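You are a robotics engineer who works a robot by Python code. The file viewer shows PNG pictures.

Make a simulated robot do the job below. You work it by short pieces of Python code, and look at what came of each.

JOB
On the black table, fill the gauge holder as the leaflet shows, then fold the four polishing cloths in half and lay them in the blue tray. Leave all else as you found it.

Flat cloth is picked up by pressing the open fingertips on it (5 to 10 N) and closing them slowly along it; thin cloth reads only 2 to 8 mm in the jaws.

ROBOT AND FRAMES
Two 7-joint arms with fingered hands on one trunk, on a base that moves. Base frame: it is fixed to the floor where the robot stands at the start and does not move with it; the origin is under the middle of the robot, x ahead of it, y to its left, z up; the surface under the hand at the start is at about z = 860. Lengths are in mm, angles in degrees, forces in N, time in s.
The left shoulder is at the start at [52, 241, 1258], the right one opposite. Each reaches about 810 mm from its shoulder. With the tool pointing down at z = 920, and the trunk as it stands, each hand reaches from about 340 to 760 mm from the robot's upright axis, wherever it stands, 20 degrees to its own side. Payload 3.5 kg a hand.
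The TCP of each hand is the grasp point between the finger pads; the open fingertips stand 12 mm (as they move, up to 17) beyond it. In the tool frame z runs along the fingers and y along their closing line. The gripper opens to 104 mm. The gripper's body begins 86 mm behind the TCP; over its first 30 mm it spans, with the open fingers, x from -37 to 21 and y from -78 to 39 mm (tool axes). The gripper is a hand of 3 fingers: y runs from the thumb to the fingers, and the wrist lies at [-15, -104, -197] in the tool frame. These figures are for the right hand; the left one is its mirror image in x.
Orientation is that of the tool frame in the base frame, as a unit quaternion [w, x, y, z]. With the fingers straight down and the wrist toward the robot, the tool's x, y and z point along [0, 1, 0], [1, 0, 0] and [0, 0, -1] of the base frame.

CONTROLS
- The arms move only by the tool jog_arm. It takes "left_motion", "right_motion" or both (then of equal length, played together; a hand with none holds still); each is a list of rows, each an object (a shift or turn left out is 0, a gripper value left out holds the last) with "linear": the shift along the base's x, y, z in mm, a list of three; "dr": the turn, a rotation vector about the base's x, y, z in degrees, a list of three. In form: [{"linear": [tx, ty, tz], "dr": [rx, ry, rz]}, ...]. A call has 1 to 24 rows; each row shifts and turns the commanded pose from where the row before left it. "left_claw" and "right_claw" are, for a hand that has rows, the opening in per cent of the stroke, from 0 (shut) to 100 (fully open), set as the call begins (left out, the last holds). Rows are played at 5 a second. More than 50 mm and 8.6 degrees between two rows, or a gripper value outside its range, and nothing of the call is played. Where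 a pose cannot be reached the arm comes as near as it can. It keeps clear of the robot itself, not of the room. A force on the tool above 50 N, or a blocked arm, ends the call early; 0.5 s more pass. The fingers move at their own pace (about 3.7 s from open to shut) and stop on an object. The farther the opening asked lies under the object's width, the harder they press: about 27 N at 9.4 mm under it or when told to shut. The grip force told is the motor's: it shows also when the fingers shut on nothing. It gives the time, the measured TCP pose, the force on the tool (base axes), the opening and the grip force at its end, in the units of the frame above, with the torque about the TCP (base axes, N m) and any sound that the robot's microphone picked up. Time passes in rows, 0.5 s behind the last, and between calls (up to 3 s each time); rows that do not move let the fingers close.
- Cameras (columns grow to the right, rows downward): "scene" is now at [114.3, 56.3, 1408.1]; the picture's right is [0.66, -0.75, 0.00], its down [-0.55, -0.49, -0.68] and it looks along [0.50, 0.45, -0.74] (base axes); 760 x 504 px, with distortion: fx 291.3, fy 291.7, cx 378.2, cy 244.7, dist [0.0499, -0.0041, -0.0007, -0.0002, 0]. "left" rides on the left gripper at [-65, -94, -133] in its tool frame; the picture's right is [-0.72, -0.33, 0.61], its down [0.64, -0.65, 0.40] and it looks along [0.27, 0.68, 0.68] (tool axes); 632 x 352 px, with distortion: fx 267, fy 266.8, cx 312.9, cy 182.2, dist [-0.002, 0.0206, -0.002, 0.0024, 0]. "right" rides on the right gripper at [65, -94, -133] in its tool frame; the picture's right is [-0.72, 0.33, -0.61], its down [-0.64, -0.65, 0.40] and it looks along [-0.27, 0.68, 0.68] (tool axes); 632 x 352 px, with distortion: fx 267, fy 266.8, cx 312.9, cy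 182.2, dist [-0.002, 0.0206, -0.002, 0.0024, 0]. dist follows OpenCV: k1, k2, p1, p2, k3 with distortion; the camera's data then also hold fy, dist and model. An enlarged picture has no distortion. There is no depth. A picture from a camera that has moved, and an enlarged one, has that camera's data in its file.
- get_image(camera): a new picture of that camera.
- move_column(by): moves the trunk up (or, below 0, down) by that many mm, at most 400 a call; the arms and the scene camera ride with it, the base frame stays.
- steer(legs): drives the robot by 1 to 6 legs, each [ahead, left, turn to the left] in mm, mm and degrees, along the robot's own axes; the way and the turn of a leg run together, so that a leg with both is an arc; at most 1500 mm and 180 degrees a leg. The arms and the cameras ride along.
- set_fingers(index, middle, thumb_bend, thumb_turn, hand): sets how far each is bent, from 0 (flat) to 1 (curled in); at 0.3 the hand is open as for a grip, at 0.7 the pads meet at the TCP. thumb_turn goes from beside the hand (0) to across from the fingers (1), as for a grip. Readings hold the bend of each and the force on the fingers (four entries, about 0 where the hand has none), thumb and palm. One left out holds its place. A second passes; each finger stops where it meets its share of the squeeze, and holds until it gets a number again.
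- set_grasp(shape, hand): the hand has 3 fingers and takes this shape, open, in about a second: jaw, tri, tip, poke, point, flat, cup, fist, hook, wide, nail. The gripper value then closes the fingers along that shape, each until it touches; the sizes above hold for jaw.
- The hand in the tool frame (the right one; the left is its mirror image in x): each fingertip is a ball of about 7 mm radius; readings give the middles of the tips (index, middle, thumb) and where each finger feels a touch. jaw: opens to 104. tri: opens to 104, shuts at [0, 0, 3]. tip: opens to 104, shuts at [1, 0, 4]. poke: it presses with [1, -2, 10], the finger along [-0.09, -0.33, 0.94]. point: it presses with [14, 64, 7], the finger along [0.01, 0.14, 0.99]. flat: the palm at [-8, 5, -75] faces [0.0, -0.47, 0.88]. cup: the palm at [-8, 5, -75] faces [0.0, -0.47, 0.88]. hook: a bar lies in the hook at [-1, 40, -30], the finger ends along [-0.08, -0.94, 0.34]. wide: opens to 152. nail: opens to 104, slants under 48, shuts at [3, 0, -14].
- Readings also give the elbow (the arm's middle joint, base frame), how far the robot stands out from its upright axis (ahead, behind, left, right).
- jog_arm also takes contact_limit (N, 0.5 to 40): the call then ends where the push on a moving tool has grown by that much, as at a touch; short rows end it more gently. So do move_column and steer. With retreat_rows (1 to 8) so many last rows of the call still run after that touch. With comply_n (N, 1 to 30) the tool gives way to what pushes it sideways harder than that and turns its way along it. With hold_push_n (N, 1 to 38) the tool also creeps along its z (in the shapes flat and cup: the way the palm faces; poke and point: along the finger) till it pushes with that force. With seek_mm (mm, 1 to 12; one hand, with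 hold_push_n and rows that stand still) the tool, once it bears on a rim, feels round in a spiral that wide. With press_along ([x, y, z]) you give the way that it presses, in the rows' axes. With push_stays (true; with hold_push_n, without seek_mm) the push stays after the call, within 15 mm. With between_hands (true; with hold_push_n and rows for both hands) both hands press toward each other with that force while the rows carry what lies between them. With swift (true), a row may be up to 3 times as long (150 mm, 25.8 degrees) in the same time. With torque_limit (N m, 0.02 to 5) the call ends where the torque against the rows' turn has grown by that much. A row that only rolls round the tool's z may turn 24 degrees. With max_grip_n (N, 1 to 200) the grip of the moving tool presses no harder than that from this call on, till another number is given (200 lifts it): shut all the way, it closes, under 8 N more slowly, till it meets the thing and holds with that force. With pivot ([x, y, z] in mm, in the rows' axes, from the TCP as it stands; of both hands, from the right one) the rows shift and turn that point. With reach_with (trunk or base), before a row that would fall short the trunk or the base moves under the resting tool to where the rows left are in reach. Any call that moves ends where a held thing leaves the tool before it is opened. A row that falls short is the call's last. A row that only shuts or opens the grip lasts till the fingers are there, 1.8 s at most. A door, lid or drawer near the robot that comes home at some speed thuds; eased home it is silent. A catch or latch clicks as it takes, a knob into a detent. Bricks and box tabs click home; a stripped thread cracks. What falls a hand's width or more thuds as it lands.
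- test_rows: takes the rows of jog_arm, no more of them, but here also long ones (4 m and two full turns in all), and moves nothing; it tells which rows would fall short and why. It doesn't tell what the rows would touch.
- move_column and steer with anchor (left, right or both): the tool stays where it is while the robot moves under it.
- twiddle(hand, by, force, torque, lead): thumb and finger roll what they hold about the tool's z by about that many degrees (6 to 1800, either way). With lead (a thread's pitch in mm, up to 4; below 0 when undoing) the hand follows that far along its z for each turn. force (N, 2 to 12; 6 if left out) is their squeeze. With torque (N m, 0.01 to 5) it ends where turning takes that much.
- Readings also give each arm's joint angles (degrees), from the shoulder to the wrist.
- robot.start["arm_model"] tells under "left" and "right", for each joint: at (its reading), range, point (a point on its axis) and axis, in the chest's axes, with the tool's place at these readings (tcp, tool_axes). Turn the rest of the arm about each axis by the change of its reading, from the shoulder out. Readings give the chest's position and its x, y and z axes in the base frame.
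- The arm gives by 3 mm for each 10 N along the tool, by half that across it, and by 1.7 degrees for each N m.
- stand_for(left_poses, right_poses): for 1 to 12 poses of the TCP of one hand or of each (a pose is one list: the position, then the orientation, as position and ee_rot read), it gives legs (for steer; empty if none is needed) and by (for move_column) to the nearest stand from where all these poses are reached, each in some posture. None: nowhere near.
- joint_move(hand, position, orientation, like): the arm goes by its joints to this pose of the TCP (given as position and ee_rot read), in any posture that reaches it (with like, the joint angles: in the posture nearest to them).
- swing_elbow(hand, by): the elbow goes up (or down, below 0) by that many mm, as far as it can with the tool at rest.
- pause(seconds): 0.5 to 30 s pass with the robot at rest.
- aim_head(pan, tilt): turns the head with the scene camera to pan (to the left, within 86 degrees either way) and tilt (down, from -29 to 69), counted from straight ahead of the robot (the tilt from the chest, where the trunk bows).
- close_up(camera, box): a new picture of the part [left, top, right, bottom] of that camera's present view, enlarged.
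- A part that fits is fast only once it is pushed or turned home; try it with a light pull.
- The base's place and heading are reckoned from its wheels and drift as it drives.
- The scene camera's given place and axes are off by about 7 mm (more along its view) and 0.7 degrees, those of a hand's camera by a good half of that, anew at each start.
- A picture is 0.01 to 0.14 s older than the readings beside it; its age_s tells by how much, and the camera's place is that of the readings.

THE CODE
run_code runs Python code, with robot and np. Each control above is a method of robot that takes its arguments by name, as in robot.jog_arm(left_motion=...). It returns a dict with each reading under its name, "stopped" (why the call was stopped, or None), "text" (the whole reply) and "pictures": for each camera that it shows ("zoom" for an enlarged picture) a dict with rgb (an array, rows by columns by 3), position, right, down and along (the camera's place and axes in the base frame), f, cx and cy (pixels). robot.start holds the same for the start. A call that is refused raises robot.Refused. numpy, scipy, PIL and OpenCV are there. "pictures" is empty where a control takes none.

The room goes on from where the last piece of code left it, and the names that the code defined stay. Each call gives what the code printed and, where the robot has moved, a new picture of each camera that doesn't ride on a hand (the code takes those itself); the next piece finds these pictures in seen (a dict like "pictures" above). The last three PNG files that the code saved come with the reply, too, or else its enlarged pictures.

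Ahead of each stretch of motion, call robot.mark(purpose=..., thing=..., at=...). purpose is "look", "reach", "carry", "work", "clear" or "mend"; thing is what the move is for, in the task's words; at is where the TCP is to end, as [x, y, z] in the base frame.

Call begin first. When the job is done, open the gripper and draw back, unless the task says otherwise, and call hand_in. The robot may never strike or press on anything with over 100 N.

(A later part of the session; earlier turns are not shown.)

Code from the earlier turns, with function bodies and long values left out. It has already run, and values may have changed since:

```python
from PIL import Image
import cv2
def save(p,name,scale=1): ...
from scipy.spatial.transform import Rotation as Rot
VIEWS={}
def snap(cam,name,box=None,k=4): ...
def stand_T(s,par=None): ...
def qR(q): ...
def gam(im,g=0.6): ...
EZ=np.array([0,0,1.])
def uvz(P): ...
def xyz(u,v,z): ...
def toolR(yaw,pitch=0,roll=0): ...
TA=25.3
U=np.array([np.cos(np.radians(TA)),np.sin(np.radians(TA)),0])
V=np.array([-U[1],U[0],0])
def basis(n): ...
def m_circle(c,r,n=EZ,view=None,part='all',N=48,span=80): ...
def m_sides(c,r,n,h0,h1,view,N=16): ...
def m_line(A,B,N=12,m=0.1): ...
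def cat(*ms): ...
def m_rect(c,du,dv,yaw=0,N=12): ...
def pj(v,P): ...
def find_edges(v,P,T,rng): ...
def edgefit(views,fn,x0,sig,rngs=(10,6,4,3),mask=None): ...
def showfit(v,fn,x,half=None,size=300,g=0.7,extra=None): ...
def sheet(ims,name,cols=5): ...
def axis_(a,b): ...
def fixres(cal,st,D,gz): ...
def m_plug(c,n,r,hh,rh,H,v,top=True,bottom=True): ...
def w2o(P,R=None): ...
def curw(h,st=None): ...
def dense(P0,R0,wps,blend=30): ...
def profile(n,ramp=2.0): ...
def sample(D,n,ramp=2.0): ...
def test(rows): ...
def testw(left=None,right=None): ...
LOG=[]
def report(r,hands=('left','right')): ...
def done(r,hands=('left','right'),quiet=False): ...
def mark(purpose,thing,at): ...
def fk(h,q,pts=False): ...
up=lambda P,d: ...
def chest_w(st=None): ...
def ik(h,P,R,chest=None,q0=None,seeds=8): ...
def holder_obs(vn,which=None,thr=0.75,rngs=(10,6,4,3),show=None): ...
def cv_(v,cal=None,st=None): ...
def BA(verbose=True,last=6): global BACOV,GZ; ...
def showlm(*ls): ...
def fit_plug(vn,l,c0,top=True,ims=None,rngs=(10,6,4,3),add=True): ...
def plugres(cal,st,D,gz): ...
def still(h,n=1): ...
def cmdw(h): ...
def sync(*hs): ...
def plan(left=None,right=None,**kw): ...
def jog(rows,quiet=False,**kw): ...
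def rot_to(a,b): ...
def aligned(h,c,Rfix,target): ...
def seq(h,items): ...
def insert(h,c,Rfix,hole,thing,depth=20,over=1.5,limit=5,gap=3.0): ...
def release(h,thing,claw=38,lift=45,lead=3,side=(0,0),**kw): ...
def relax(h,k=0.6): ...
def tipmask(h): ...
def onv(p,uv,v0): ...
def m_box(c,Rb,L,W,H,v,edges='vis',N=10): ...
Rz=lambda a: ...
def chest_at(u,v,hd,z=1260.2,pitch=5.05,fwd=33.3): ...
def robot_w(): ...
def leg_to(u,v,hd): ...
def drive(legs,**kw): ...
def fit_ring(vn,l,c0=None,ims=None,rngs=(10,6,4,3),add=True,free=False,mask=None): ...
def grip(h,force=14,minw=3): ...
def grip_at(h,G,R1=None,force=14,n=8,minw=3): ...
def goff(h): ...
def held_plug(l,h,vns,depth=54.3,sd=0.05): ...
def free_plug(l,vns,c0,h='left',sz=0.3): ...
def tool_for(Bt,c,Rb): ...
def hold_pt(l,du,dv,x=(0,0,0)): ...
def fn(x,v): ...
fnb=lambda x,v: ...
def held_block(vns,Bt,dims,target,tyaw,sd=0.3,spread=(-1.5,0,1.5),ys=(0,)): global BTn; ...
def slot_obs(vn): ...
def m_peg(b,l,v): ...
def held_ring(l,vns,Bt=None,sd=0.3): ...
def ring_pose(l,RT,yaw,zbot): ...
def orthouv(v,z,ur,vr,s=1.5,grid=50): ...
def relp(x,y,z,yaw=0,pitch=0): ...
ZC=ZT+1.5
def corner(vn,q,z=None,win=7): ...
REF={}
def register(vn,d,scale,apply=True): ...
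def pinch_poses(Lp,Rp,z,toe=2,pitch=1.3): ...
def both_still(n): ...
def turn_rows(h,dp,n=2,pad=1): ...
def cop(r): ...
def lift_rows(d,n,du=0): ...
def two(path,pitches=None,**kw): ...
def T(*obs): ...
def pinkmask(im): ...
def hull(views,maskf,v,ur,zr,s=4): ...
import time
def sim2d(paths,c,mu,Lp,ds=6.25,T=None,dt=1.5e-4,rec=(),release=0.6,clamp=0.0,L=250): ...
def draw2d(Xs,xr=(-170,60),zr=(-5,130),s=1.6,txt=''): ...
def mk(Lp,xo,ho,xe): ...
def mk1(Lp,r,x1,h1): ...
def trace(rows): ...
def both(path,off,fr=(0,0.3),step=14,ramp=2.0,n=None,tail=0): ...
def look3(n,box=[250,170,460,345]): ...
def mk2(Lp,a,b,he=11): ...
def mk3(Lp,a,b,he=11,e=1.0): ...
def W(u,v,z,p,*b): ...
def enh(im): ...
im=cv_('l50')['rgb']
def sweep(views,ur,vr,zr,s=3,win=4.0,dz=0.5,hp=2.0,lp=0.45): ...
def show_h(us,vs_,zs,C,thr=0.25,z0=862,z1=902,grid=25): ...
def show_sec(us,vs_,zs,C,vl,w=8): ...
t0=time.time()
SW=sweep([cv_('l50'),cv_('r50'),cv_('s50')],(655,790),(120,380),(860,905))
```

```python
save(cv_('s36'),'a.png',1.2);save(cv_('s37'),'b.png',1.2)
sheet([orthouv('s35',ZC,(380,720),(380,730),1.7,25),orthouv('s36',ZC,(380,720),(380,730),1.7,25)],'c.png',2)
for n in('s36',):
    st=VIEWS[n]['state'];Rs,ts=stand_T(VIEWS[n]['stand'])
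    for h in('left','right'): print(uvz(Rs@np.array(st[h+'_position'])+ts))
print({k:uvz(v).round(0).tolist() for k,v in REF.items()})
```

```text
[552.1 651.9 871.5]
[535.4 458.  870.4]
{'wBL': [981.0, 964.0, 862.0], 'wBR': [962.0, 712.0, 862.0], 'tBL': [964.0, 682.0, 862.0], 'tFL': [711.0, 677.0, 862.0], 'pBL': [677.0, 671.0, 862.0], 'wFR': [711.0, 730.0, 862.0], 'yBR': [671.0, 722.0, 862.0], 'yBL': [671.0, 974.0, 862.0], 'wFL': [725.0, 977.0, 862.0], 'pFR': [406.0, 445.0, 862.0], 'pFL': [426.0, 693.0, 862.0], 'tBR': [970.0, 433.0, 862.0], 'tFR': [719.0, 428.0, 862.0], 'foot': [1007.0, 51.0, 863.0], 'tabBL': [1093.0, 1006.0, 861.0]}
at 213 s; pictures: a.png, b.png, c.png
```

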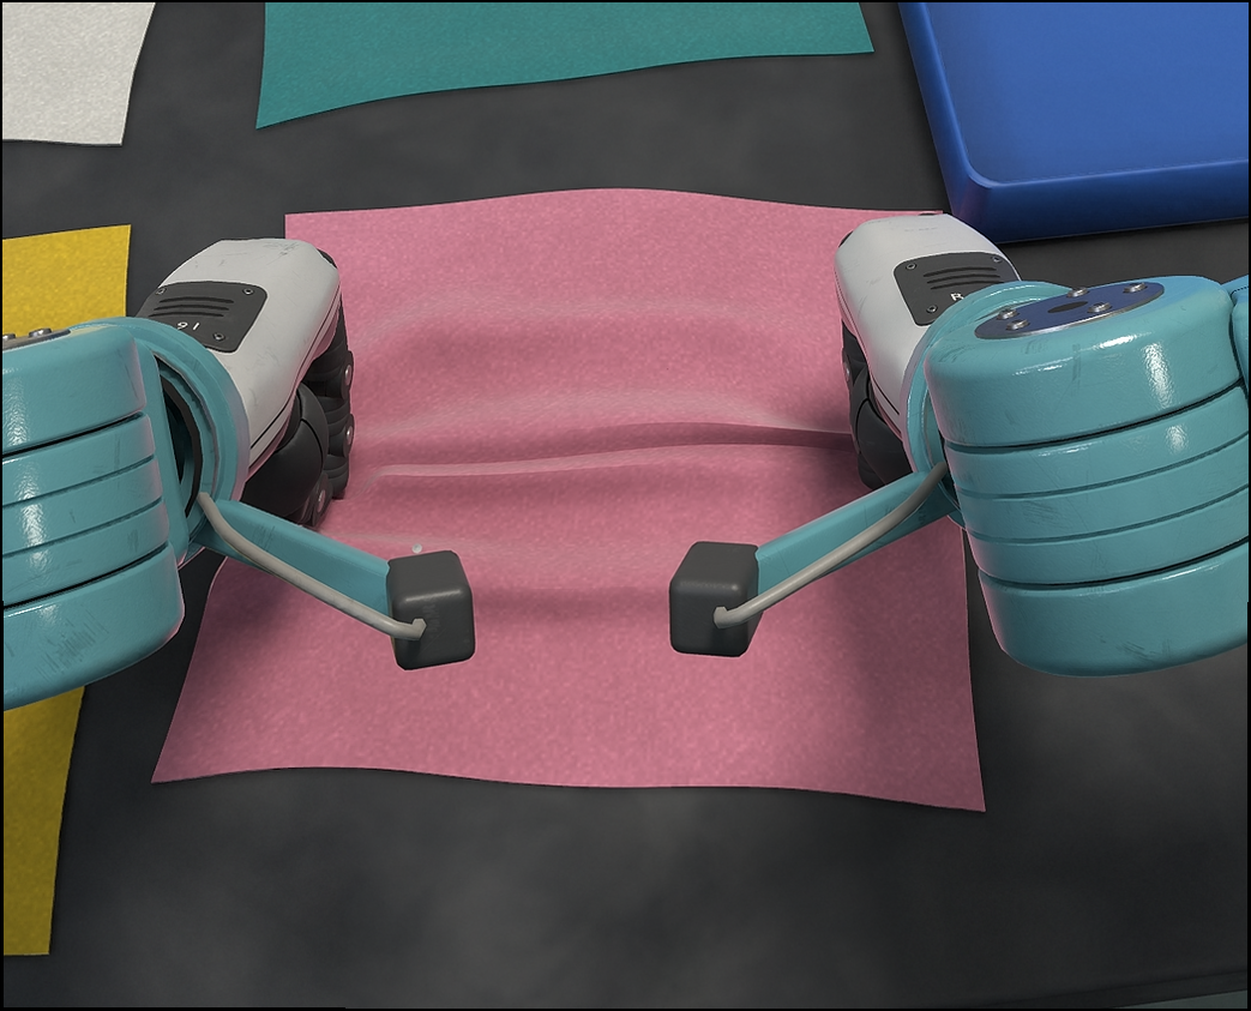

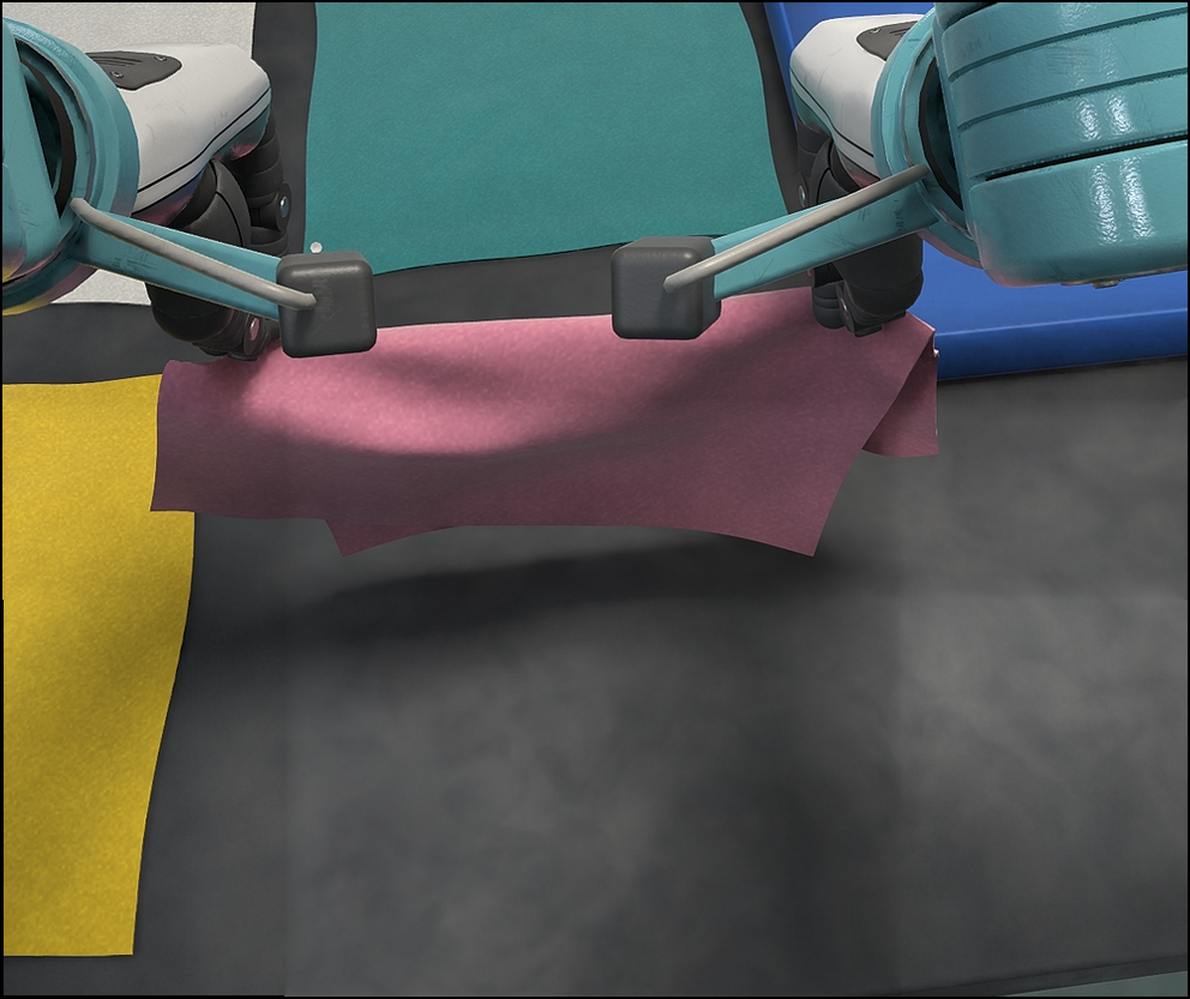

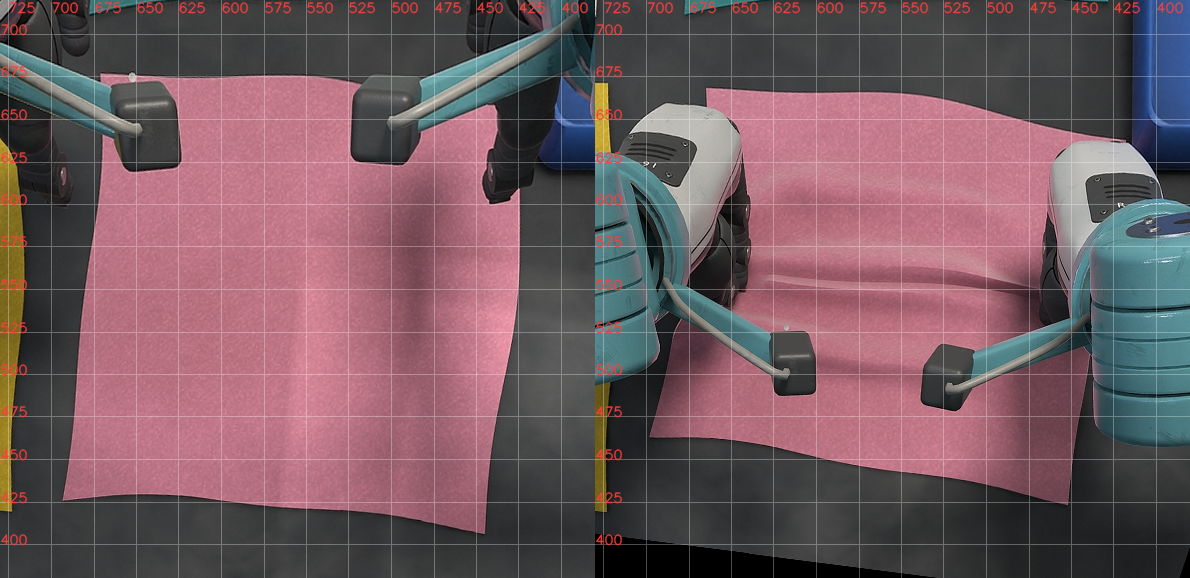

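```python
PL,RL=cmdw('left');PR,RR=cmdw('right')
rows=plan([(up(PL,42)+U*6,toolR(TA,0.35))],[(up(PR,42)+U*8,toolR(TA,0.35))],step=14,lead=4,ramp=1.5)
mark('mend','pink polishing cloth',up(PL,42)+U*6)
r=jog(rows,left_claw=23,right_claw=23)
S,Lc,Rc=look3(51)
```

```text
t 216.0 stopped: None
  left P [517.9 618.  925.1] uvz [732.3 337.4 925.1] yaw/pitch/roll [25.5  0.4  0.1] F [-0.3, -0.7, -0.7] w 23.8 grip 0.0 ff [0.0, 0.0, 0.0, 0.1, 0.0, 0.0]
     q [65.2, 28.4, -76.1, 96.8, 29.6, -76.6, 68.5] elbow [186.0, 740.0, 1126.0]
  right P [600.1 440.2 924.4] uvz [730.7 141.5 924.4] yaw/pitch/roll [25.1  0.3  0.2] F [-0.3, 0.3, -0.2] w 25.9 grip 0.2 ff [0.0, 0.0, 0.1, 0.0, 0.0, 0.0]
     q [79.2, 27.7, -95.0, 96.3, 36.9, -69.9, 81.1] elbow [510.0, 103.0, 1179.0]
  extra {"left joints allow a turn about the tool's z of": [120.0, -110.0], "right joints allow a turn about the tool's z of": [100.0, -50.0]}
at 216 s; pictures: scene, a.png, b.png, c.png
```

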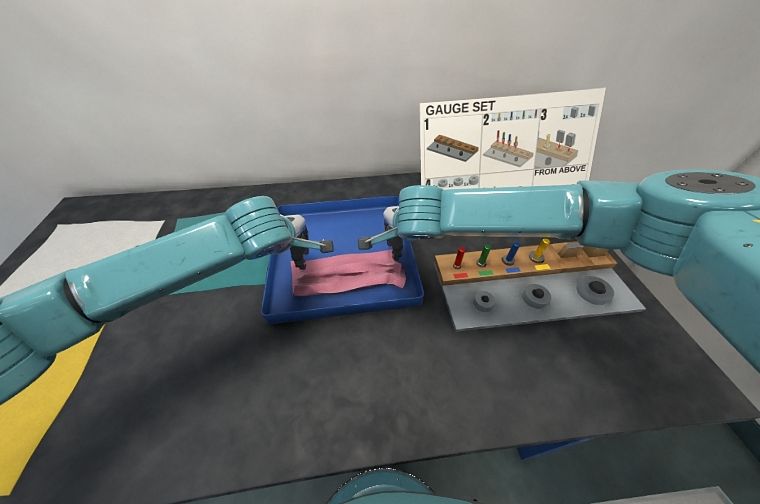

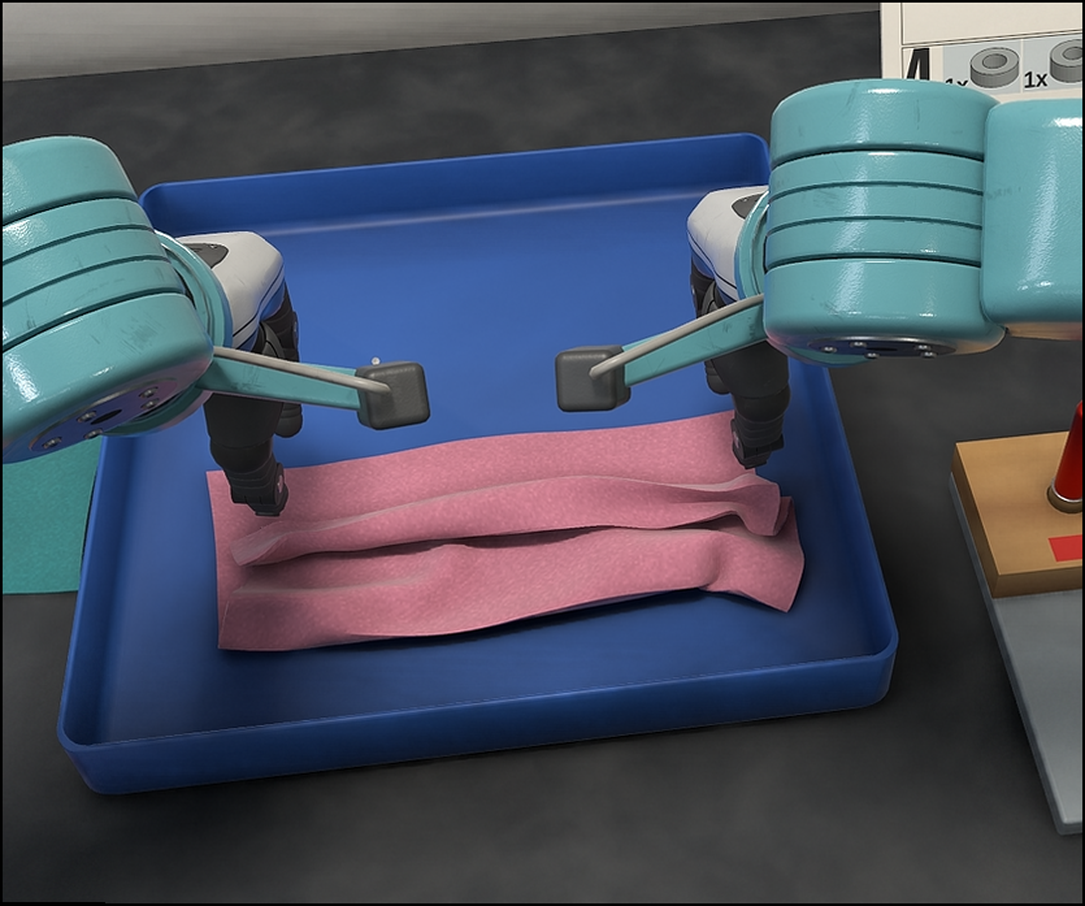

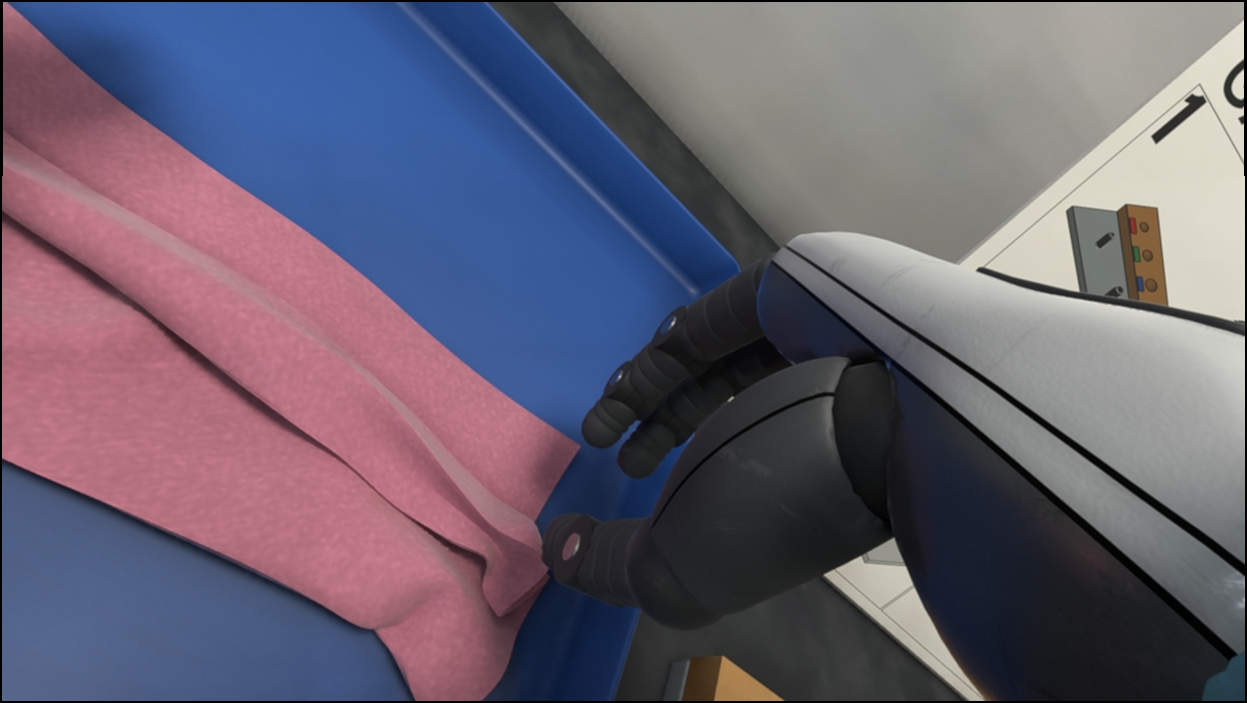

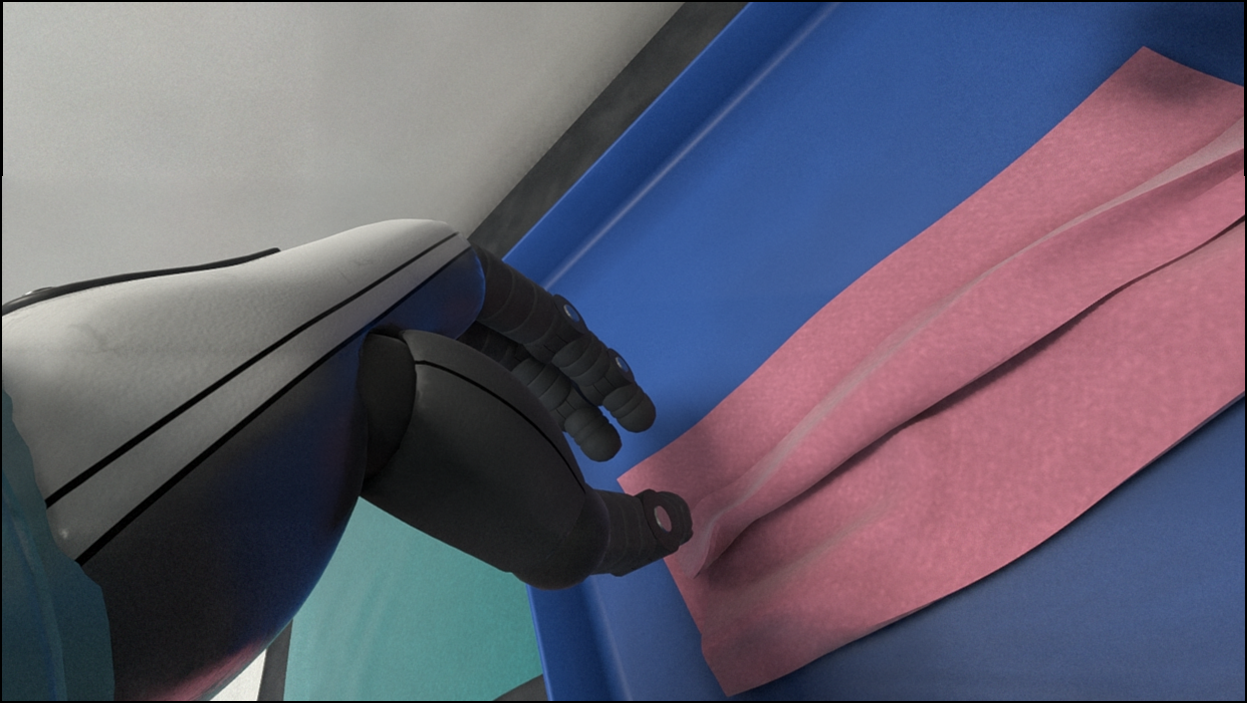

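```python
snap('right','r52',[0,0,330,352],5);snap('left','l52',[290,0,632,352],5);snap('scene','s52',[285,240,410,300],6)
SW=sweep([cv_('l52'),cv_('r52'),cv_('s52')],(655,795),(110,395),(860,900),win=3,hp=1.2,lp=0.35)
sheet(show_sec(*SW,[365,340,300,260,220,180,160,145],w=6),'b.png',2)
sheet([orthouv(x,866,(650,800),(100,410),2.6,25) for x in ('l52','r52','s52')],'a.png',2)
print({k:v for k,v in r.items() if 'tips' in k})
```

```text
{'left_fingertips': [[-5.1, 18.7, 4.2], [11.5, 18.3, 3.9], [-0.1, -19.0, 2.7]], 'right_fingertips': [[5.8, 18.7, 4.1], [-10.9, 19.1, 3.6], [0.1, -20.4, 3.0]]}
at 216 s; pictures: b.png, a.png
```

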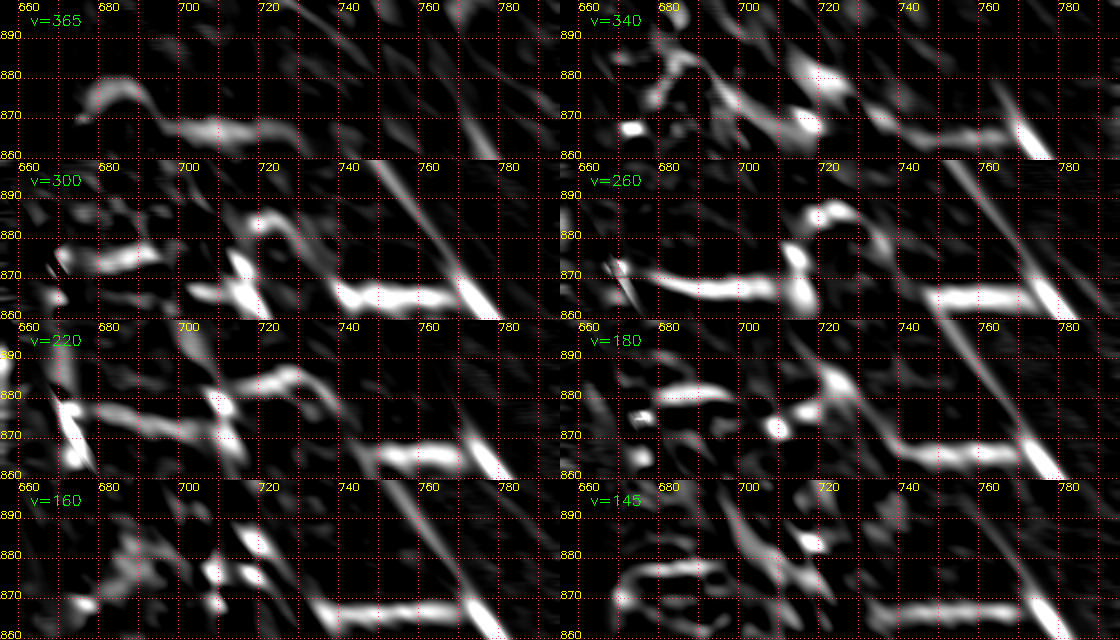

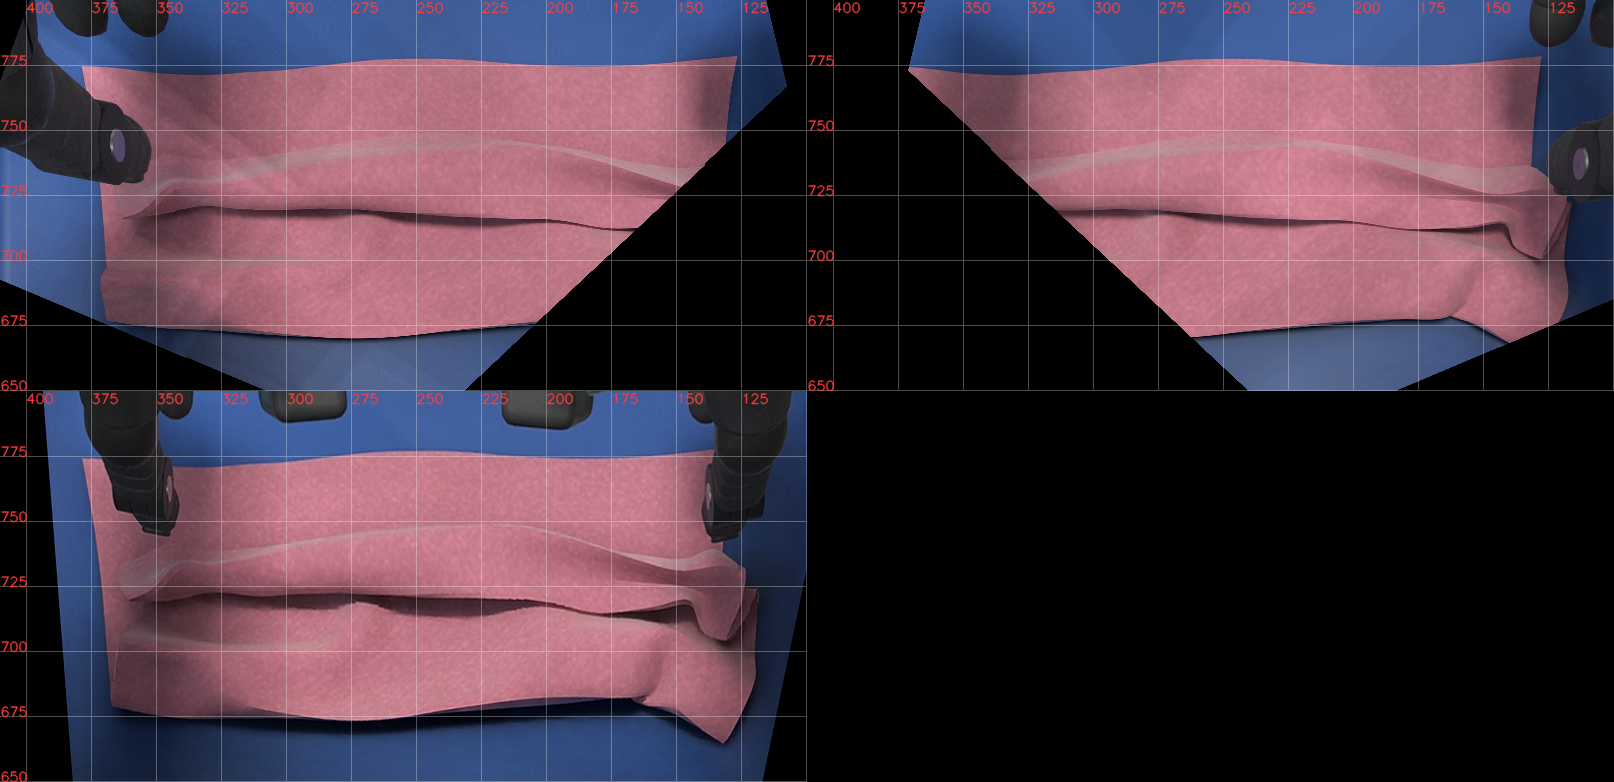

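```python
rows=plan([W(754,362,900,0.35,14),W(755,363,880.5,0.35)],[W(756,145,900,0.35,14),W(757,145,880.5,0.35)],step=13,ramp=1.8)
print(len(rows['left_motion']),test(rows))
mark('mend','pink polishing cloth',xyz(755,363,876))
r=jog(rows,quiet=True)
r=jog(both_still(4),hold_push_n=8);cop(r)
snap('right','r53',[200,100,480,330],3);snap('left','l53',[150,100,430,330],3)
save(cv_('r53'),'b.png',1);save(cv_('l53'),'c.png',1)
```

```text
6 every row is in reach
t 219.1 stopped: None
  left P [528.3 650.2 876.2] uvz [755.5 362.1 876.2] yaw/pitch/roll [25.5  0.5  0.1] F [-1.1, -0.6, 9.0] w 24.5 grip 0.0 ff [0.0, 0.1, 0.0, 0.1, 0.2, 0.0]
     q [61.6, 28.2, -76.4, 86.8, 27.5, -66.3, 64.9] elbow [179.0, 736.0, 1109.0]
  right P [623.2 455.4 875.3] uvz [758.1 145.4 875.3] yaw/pitch/roll [25.3  0.5  0.2] F [-0.2, -0.2, 6.8] w 20.9 grip 1.1 ff [0.8, 0.1, 0.1, 0.0, 0.0, 0.0]
     q [75.3, 22.6, -96.8, 82.9, 34.6, -61.3, 79.2] elbow [501.0, 127.0, 1156.0]
  extra {'left_mean force': [-0.71, -0.29, 5.49], 'right_mean force': [-0.33, -0.14, 4.49], 'right_touch': [[9.7, 16.5, 12.0], None, None], "left joints allow a turn about the tool's z of": [100.0, -90.0], "right joints allow a turn about the tool's z of": [80.0, -40.0]}
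   sync left [-0.8  0.6  4.3]
   sync right [-0.8 -0.8  5.2]
left F tool [-0.1 -1.2 -9. ] T tool [0.08, 0.13, -0.06] centre of push x,y [14. -9.]
right F tool [-0.1 -0.2 -6.8] T tool [-0.08, 0.02, -0.02] centre of push x,y [ 3. 11.]
at 219 s; pictures: scene, b.png, c.png
```

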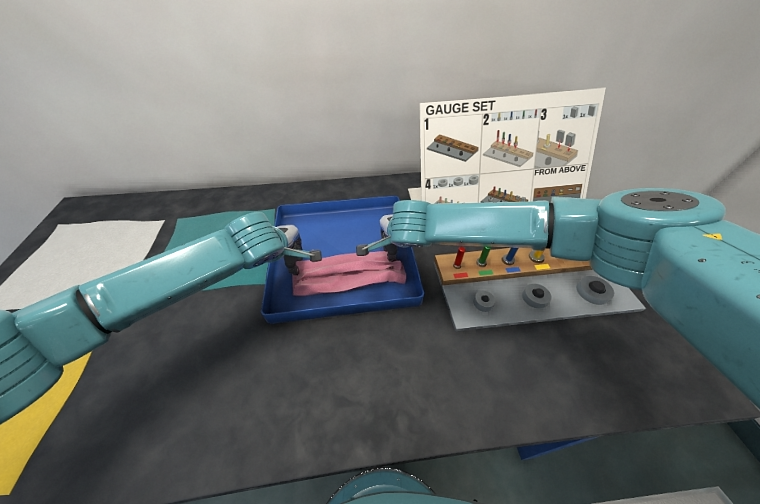

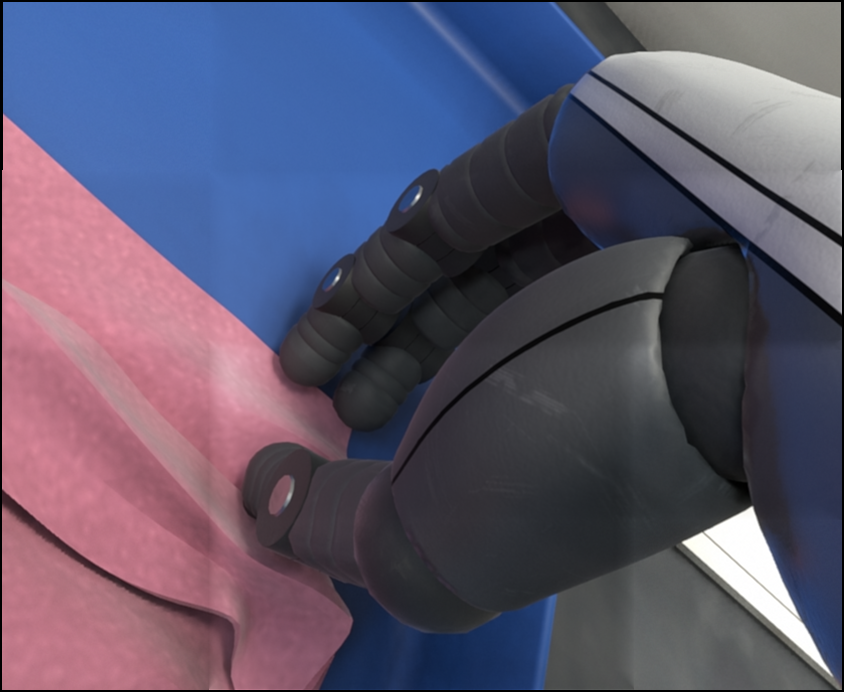

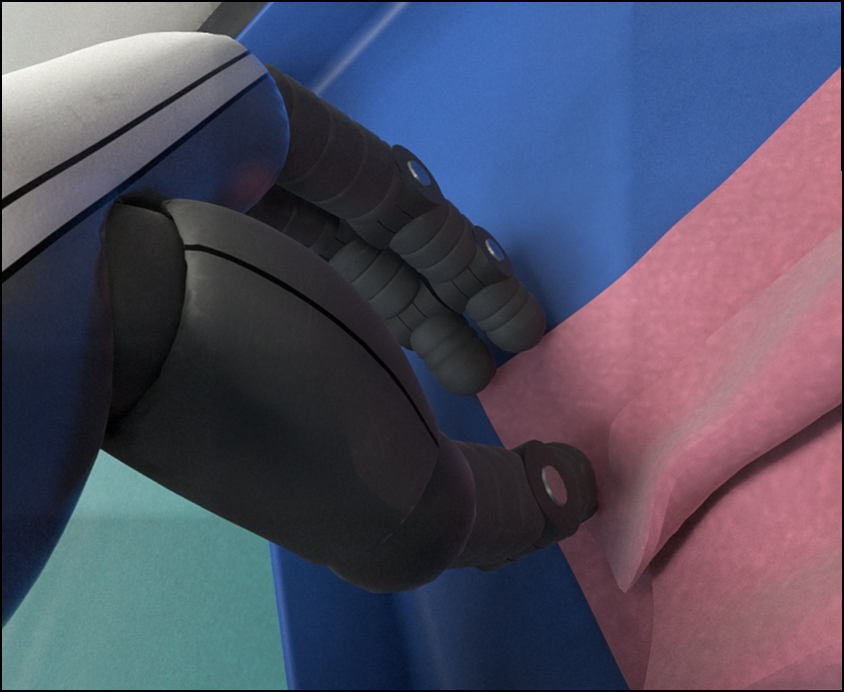

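```python
r=jog(both_still(5),left_claw=0,right_claw=0,hold_push_n=8,max_grip_n=15);cop(r)
snap('right','r54',[200,100,480,330],3);snap('left','l54',[150,100,430,330],3)
save(cv_('r54'),'b.png',1);save(cv_('l54'),'c.png',1)
```

```text
t 222.0 stopped: None
  left P [528.3 650.3 876. ] uvz [755.5 362.2 876. ] yaw/pitch/roll [25.5  0.8  0.1] F [-1.0, -1.1, 8.3] w 0.0 grip 15.1 ff [0.1, 0.0, 0.1, 0.0, 0.1, 0.0]
     q [61.6, 28.2, -76.4, 86.8, 27.3, -66.2, 65.0] elbow [179.0, 736.0, 1109.0]
  right P [622.7 456.2 874.5] uvz [757.9 146.3 874.5] yaw/pitch/roll [25.3  0.8  0.4] F [-1.0, 0.1, 8.3] w 8.3 grip 15.2 ff [3.4, 0.0, 0.0, 0.0, 0.1, 0.0]
     q [75.1, 22.5, -96.7, 82.8, 34.2, -61.1, 79.4] elbow [501.0, 127.0, 1155.0]
  extra {'left_mean force': [-0.85, -1.39, 7.58], 'right_mean force': [-1.21, -0.1, 8.05], 'right_touch': [[8.7, 8.5, 10.5], None, None], "left joints allow a turn about the tool's z of": [100.0, -90.0], "right joints allow a turn about the tool's z of": [80.0, -40.0]}
   sync left [ 0.  -0.1  0.2]
   sync right [ 0.5 -0.8  0.8]
left F tool [-0.6 -1.3 -8.3] T tool [0.01, 0.12, -0.05] centre of push x,y [14. -1.]
right F tool [ 0.6 -0.7 -8.3] T tool [-0.07, 0.0, 0.01] centre of push x,y [0. 8.]
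at 222 s; pictures: scene, b.png, c.png
```

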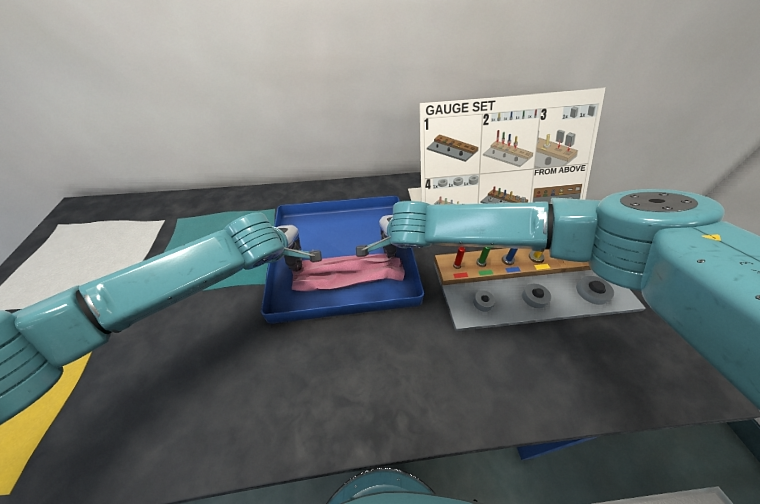

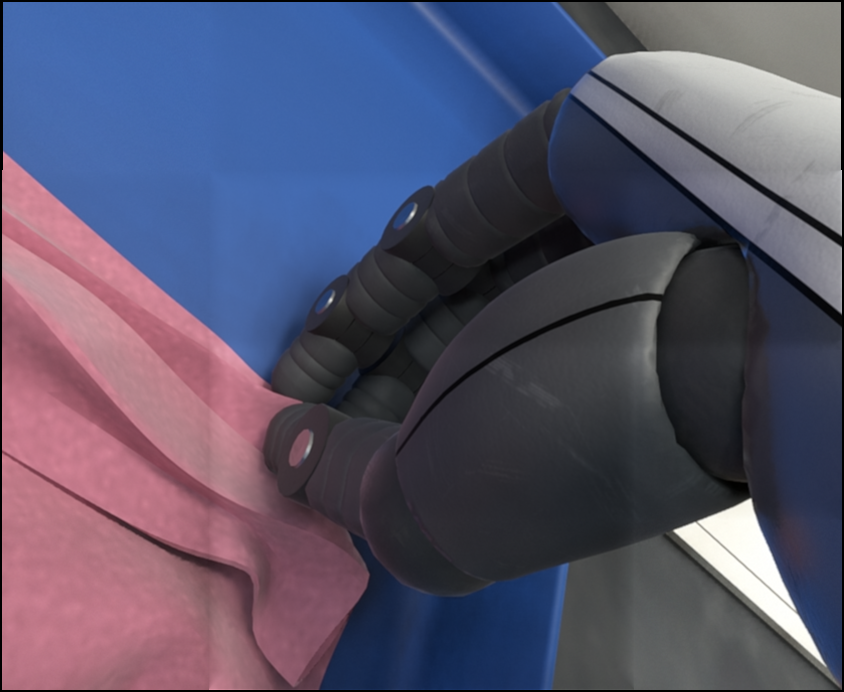

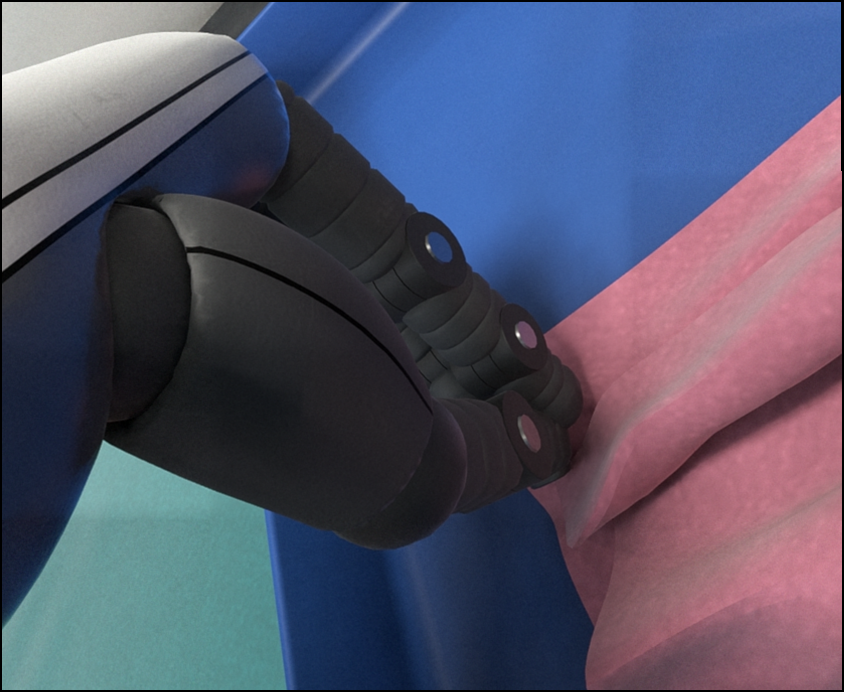

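```python
snap('left','l55',[285,185,390,280],6);im=cv_('l55')['rgb'];Image.fromarray(gam(im,0.6)).resize((im.shape[1]*3//2,im.shape[0]*3//2),Image.LANCZOS).save('c.png')
snap('right','r55',[0,0,330,352],4);snap('scene','s55',[285,240,410,300],6)
save(cv_('s55'),'a.png',2);save(cv_('r55'),'b.png',0.9)
print({k:v for k,v in r.items() if 'tips' in k})
```

```text
{'left_fingertips': [[-6.7, -4.8, 1.5], [10.4, 1.6, 3.5], [1.7, -10.0, 2.7]], 'right_fingertips': [[6.3, 9.0, 3.2], [-11.2, 6.9, 2.1], [0.5, -4.1, 0.4]]}
at 222 s; pictures: c.png, a.png, b.png
```

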